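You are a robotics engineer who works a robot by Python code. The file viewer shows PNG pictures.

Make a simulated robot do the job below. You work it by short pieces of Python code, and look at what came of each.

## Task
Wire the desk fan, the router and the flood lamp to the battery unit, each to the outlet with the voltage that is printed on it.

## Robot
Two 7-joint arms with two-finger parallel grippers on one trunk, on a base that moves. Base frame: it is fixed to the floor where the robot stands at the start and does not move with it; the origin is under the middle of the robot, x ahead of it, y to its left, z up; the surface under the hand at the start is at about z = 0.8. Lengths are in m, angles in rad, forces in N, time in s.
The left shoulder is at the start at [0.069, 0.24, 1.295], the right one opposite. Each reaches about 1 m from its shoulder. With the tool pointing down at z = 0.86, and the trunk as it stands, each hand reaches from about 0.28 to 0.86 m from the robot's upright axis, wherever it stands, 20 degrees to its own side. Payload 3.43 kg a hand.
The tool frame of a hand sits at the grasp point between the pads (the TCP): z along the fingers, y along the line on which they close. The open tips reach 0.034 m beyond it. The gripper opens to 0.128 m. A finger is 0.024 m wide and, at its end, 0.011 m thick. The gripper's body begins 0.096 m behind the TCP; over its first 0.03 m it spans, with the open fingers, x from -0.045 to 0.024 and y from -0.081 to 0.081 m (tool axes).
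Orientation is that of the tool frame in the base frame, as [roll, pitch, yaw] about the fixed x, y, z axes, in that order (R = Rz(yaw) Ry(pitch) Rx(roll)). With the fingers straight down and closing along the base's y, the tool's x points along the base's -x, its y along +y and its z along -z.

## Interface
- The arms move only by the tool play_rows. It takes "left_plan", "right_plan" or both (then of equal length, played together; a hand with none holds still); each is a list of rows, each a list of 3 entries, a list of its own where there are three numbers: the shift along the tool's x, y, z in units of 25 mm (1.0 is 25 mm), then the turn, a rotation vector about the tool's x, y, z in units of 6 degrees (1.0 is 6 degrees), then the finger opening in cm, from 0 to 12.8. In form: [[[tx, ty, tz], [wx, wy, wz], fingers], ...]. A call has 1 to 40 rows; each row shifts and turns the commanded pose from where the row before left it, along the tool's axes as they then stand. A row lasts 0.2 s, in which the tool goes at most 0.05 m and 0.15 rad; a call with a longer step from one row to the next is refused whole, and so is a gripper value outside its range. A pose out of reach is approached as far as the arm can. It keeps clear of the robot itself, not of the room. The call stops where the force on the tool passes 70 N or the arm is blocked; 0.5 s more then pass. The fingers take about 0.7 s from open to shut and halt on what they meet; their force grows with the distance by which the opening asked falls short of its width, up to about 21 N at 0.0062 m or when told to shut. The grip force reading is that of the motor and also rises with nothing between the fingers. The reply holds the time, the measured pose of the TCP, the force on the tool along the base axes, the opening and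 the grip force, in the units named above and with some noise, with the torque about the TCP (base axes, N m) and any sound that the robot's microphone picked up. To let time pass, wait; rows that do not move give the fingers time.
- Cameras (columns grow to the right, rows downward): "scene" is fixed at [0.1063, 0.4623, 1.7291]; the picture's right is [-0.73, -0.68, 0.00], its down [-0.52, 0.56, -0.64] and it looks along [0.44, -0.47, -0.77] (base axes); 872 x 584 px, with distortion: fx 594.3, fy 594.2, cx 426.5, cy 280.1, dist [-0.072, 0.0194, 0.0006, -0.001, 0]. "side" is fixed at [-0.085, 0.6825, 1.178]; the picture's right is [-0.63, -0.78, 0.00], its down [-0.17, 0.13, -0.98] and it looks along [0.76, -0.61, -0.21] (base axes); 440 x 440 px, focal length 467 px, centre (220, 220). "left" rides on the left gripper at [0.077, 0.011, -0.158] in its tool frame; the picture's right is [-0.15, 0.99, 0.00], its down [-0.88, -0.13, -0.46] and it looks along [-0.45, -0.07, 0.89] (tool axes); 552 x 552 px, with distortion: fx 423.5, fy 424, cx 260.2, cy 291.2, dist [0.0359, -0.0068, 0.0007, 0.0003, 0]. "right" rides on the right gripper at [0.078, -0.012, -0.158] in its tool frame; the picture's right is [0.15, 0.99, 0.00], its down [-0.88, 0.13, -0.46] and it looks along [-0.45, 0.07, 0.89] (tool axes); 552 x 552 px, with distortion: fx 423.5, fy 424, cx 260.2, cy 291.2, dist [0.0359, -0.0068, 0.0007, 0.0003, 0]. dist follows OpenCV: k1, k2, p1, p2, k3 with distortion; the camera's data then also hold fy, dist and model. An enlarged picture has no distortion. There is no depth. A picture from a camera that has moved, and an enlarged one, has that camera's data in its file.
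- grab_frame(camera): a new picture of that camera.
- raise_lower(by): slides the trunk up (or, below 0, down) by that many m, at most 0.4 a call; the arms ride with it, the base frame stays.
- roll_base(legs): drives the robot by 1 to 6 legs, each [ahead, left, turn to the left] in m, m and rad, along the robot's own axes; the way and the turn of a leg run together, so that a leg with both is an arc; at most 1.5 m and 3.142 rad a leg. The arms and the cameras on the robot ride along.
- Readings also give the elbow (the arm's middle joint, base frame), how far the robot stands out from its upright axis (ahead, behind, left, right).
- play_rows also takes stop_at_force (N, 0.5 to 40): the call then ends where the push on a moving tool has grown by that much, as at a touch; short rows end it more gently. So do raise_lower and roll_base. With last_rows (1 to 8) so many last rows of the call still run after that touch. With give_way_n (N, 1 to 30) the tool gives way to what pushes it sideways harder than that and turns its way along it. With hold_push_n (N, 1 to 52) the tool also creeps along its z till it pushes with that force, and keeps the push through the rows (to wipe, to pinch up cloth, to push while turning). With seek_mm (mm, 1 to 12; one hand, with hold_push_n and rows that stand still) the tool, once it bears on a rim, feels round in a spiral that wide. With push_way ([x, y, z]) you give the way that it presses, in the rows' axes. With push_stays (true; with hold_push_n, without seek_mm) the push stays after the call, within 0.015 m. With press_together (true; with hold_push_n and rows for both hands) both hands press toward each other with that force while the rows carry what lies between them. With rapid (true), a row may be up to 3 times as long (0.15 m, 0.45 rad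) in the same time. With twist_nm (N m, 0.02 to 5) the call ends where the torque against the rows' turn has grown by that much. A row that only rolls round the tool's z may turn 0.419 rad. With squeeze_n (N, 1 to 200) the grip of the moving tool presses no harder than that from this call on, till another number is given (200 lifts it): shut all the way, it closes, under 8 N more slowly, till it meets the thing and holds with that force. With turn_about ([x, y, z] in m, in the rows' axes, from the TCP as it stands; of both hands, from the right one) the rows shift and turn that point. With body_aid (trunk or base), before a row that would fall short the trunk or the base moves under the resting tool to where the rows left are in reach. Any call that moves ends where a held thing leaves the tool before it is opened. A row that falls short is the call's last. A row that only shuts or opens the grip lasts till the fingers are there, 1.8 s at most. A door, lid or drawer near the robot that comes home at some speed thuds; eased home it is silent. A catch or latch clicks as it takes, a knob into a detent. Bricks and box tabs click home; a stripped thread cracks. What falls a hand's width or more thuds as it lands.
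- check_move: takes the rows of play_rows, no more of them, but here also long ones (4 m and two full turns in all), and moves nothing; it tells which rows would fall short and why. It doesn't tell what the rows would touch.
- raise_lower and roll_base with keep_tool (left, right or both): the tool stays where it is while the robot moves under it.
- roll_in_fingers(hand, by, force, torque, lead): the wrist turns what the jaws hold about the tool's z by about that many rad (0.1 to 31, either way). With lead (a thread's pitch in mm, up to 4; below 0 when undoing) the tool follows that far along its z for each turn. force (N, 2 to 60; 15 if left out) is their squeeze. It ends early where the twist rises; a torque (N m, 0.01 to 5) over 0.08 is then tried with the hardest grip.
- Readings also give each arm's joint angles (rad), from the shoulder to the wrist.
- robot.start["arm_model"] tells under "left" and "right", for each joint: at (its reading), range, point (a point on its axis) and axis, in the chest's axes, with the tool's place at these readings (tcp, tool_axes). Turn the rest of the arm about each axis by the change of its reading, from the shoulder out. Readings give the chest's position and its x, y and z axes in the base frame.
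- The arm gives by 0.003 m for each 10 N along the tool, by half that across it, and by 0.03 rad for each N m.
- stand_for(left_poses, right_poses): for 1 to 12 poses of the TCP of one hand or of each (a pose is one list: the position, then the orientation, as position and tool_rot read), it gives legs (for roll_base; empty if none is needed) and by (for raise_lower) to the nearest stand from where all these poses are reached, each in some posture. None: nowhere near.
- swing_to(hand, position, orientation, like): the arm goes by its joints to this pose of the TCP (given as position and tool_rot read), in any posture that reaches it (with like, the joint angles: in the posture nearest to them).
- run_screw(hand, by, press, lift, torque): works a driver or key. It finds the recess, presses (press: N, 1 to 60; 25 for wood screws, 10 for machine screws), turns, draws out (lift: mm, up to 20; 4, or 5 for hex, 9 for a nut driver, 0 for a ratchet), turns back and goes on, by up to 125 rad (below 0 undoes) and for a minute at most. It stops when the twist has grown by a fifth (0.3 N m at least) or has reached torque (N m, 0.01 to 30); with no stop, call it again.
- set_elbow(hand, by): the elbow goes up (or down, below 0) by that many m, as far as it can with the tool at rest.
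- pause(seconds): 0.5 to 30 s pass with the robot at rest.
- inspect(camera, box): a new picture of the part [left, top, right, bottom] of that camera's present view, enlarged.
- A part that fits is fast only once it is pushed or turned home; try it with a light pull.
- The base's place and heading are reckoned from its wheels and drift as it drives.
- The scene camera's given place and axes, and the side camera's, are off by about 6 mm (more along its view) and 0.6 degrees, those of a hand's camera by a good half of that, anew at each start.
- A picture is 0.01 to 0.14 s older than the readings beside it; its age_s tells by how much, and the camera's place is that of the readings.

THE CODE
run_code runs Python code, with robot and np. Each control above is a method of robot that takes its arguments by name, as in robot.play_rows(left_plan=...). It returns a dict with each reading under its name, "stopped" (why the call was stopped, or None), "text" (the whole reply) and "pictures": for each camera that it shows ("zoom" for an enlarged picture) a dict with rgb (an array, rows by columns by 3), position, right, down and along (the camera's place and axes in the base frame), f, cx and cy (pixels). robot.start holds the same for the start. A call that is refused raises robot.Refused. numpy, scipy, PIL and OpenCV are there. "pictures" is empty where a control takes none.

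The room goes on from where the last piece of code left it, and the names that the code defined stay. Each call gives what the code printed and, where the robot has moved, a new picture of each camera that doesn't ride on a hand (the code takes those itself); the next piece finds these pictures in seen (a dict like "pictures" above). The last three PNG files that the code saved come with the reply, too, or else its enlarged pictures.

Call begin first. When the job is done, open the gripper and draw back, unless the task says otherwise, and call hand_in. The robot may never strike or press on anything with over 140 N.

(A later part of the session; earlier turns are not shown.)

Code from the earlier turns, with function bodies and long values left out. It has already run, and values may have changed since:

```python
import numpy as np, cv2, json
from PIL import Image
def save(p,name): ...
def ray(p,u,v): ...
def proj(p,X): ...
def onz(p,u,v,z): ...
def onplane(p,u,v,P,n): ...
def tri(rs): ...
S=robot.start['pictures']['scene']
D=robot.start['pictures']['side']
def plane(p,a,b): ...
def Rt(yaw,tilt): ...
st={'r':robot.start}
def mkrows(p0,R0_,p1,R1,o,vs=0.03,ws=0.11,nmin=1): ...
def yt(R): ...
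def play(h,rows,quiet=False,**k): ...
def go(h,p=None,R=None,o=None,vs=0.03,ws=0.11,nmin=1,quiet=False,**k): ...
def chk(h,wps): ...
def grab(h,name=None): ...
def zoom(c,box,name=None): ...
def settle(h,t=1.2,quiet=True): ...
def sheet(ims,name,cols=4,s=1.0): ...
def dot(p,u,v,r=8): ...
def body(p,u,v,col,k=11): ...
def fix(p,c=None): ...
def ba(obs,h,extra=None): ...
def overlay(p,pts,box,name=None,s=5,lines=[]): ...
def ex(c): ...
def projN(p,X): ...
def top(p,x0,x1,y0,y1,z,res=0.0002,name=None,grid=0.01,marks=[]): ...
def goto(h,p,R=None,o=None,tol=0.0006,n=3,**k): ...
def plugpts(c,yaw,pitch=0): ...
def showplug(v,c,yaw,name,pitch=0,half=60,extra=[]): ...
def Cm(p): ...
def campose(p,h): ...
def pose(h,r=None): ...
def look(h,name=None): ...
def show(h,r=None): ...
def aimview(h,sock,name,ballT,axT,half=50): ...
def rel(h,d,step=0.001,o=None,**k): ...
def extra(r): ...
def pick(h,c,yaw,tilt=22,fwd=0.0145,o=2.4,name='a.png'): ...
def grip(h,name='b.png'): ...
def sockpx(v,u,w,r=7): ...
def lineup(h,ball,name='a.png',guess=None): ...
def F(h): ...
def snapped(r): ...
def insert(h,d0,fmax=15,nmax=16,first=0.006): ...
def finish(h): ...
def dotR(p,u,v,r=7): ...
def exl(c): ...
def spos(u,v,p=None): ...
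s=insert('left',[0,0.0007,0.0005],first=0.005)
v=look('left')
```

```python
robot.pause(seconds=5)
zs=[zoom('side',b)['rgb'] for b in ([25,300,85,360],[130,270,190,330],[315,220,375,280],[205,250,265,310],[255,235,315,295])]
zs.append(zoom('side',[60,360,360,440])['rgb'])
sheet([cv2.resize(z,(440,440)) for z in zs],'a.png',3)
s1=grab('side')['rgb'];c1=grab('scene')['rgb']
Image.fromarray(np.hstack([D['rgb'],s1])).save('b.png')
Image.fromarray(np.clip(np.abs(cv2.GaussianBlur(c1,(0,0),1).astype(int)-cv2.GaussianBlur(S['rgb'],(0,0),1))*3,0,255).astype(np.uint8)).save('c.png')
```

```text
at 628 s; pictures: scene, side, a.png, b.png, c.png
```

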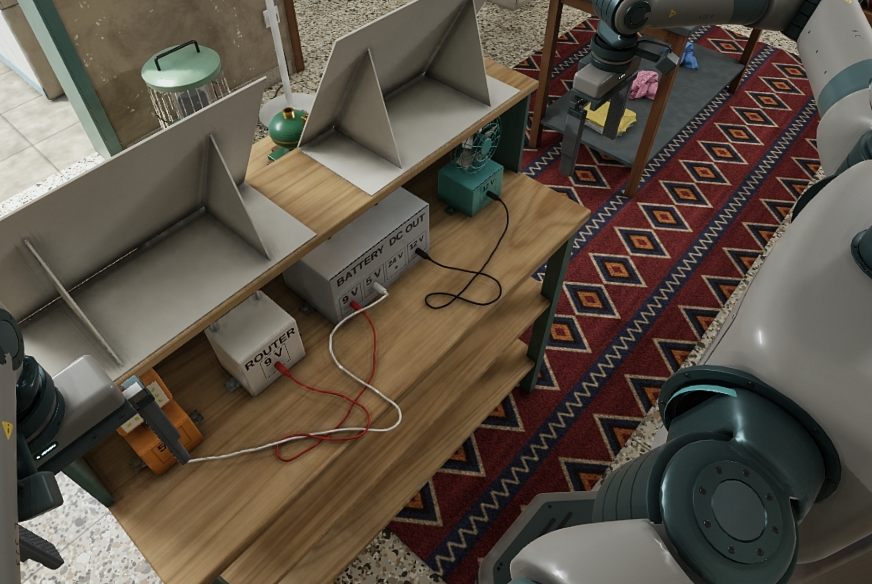

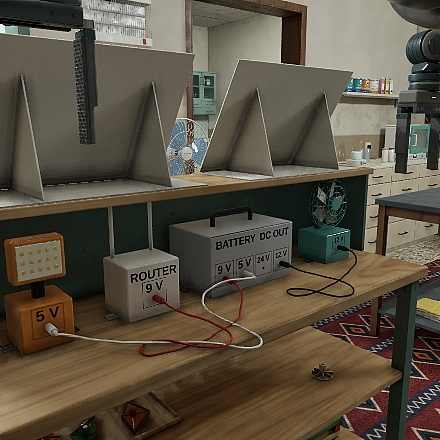

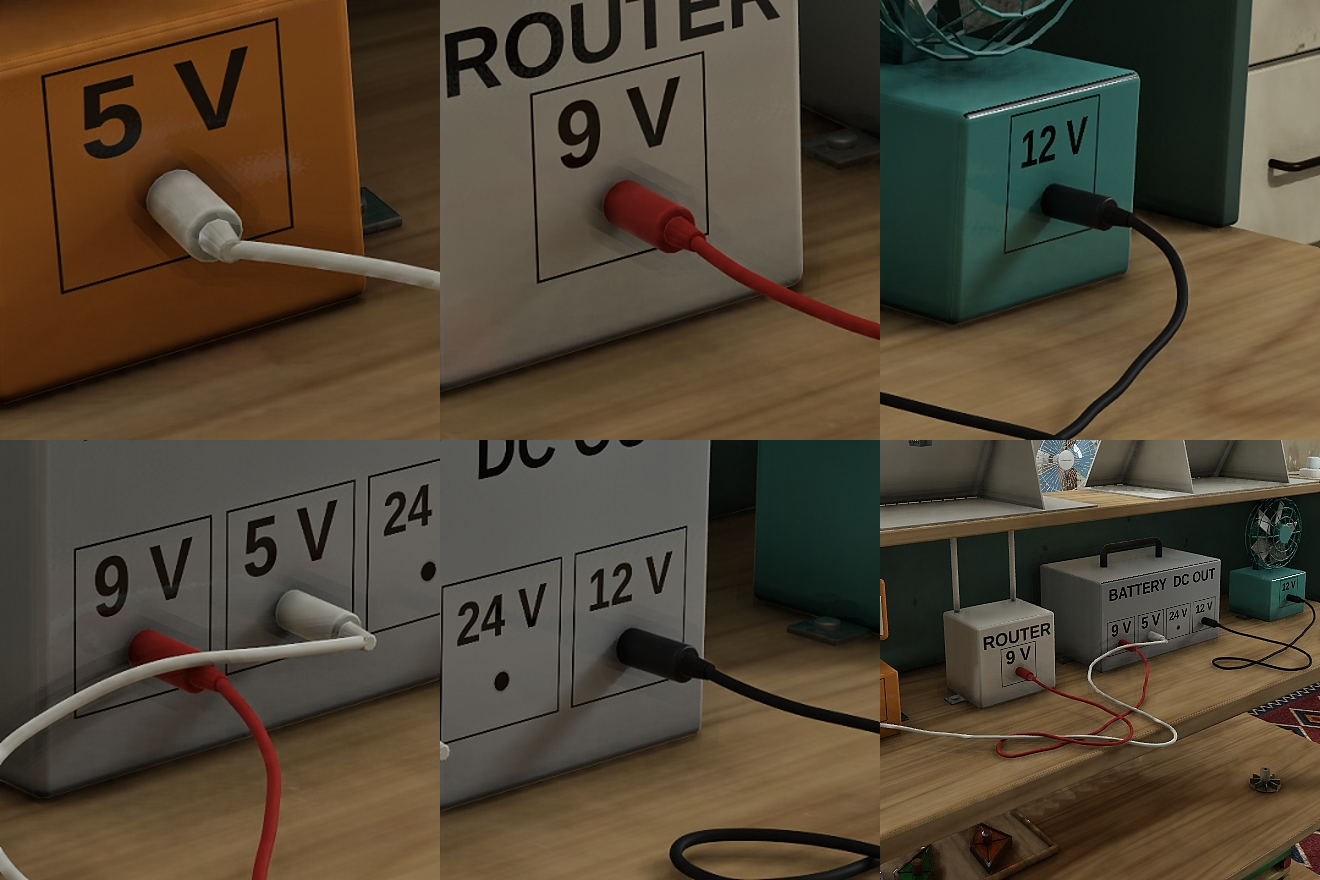

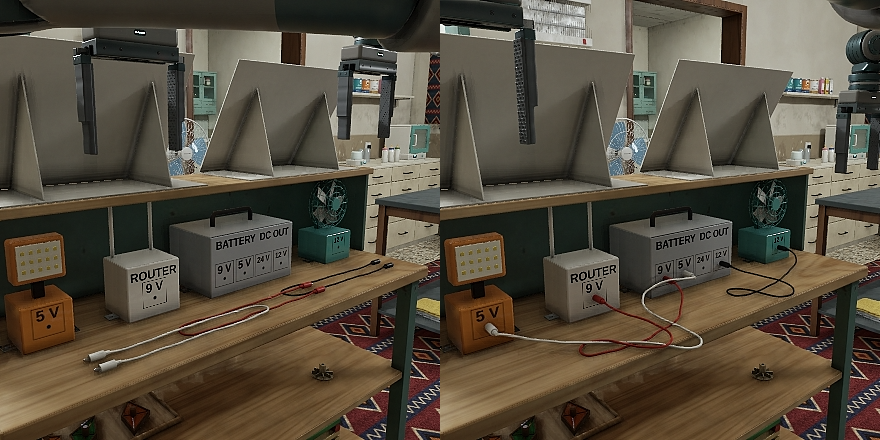

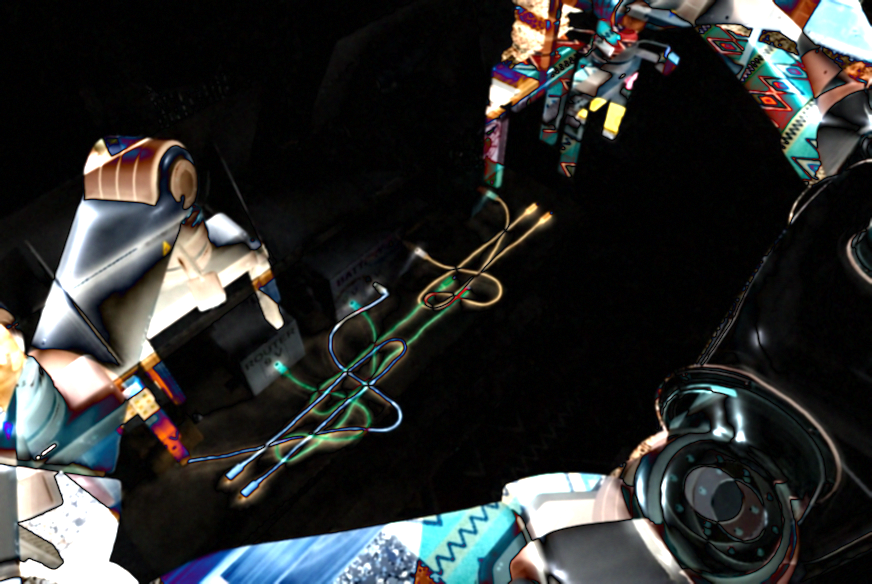

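Request:
hand_in()

```text
Handed in.
```

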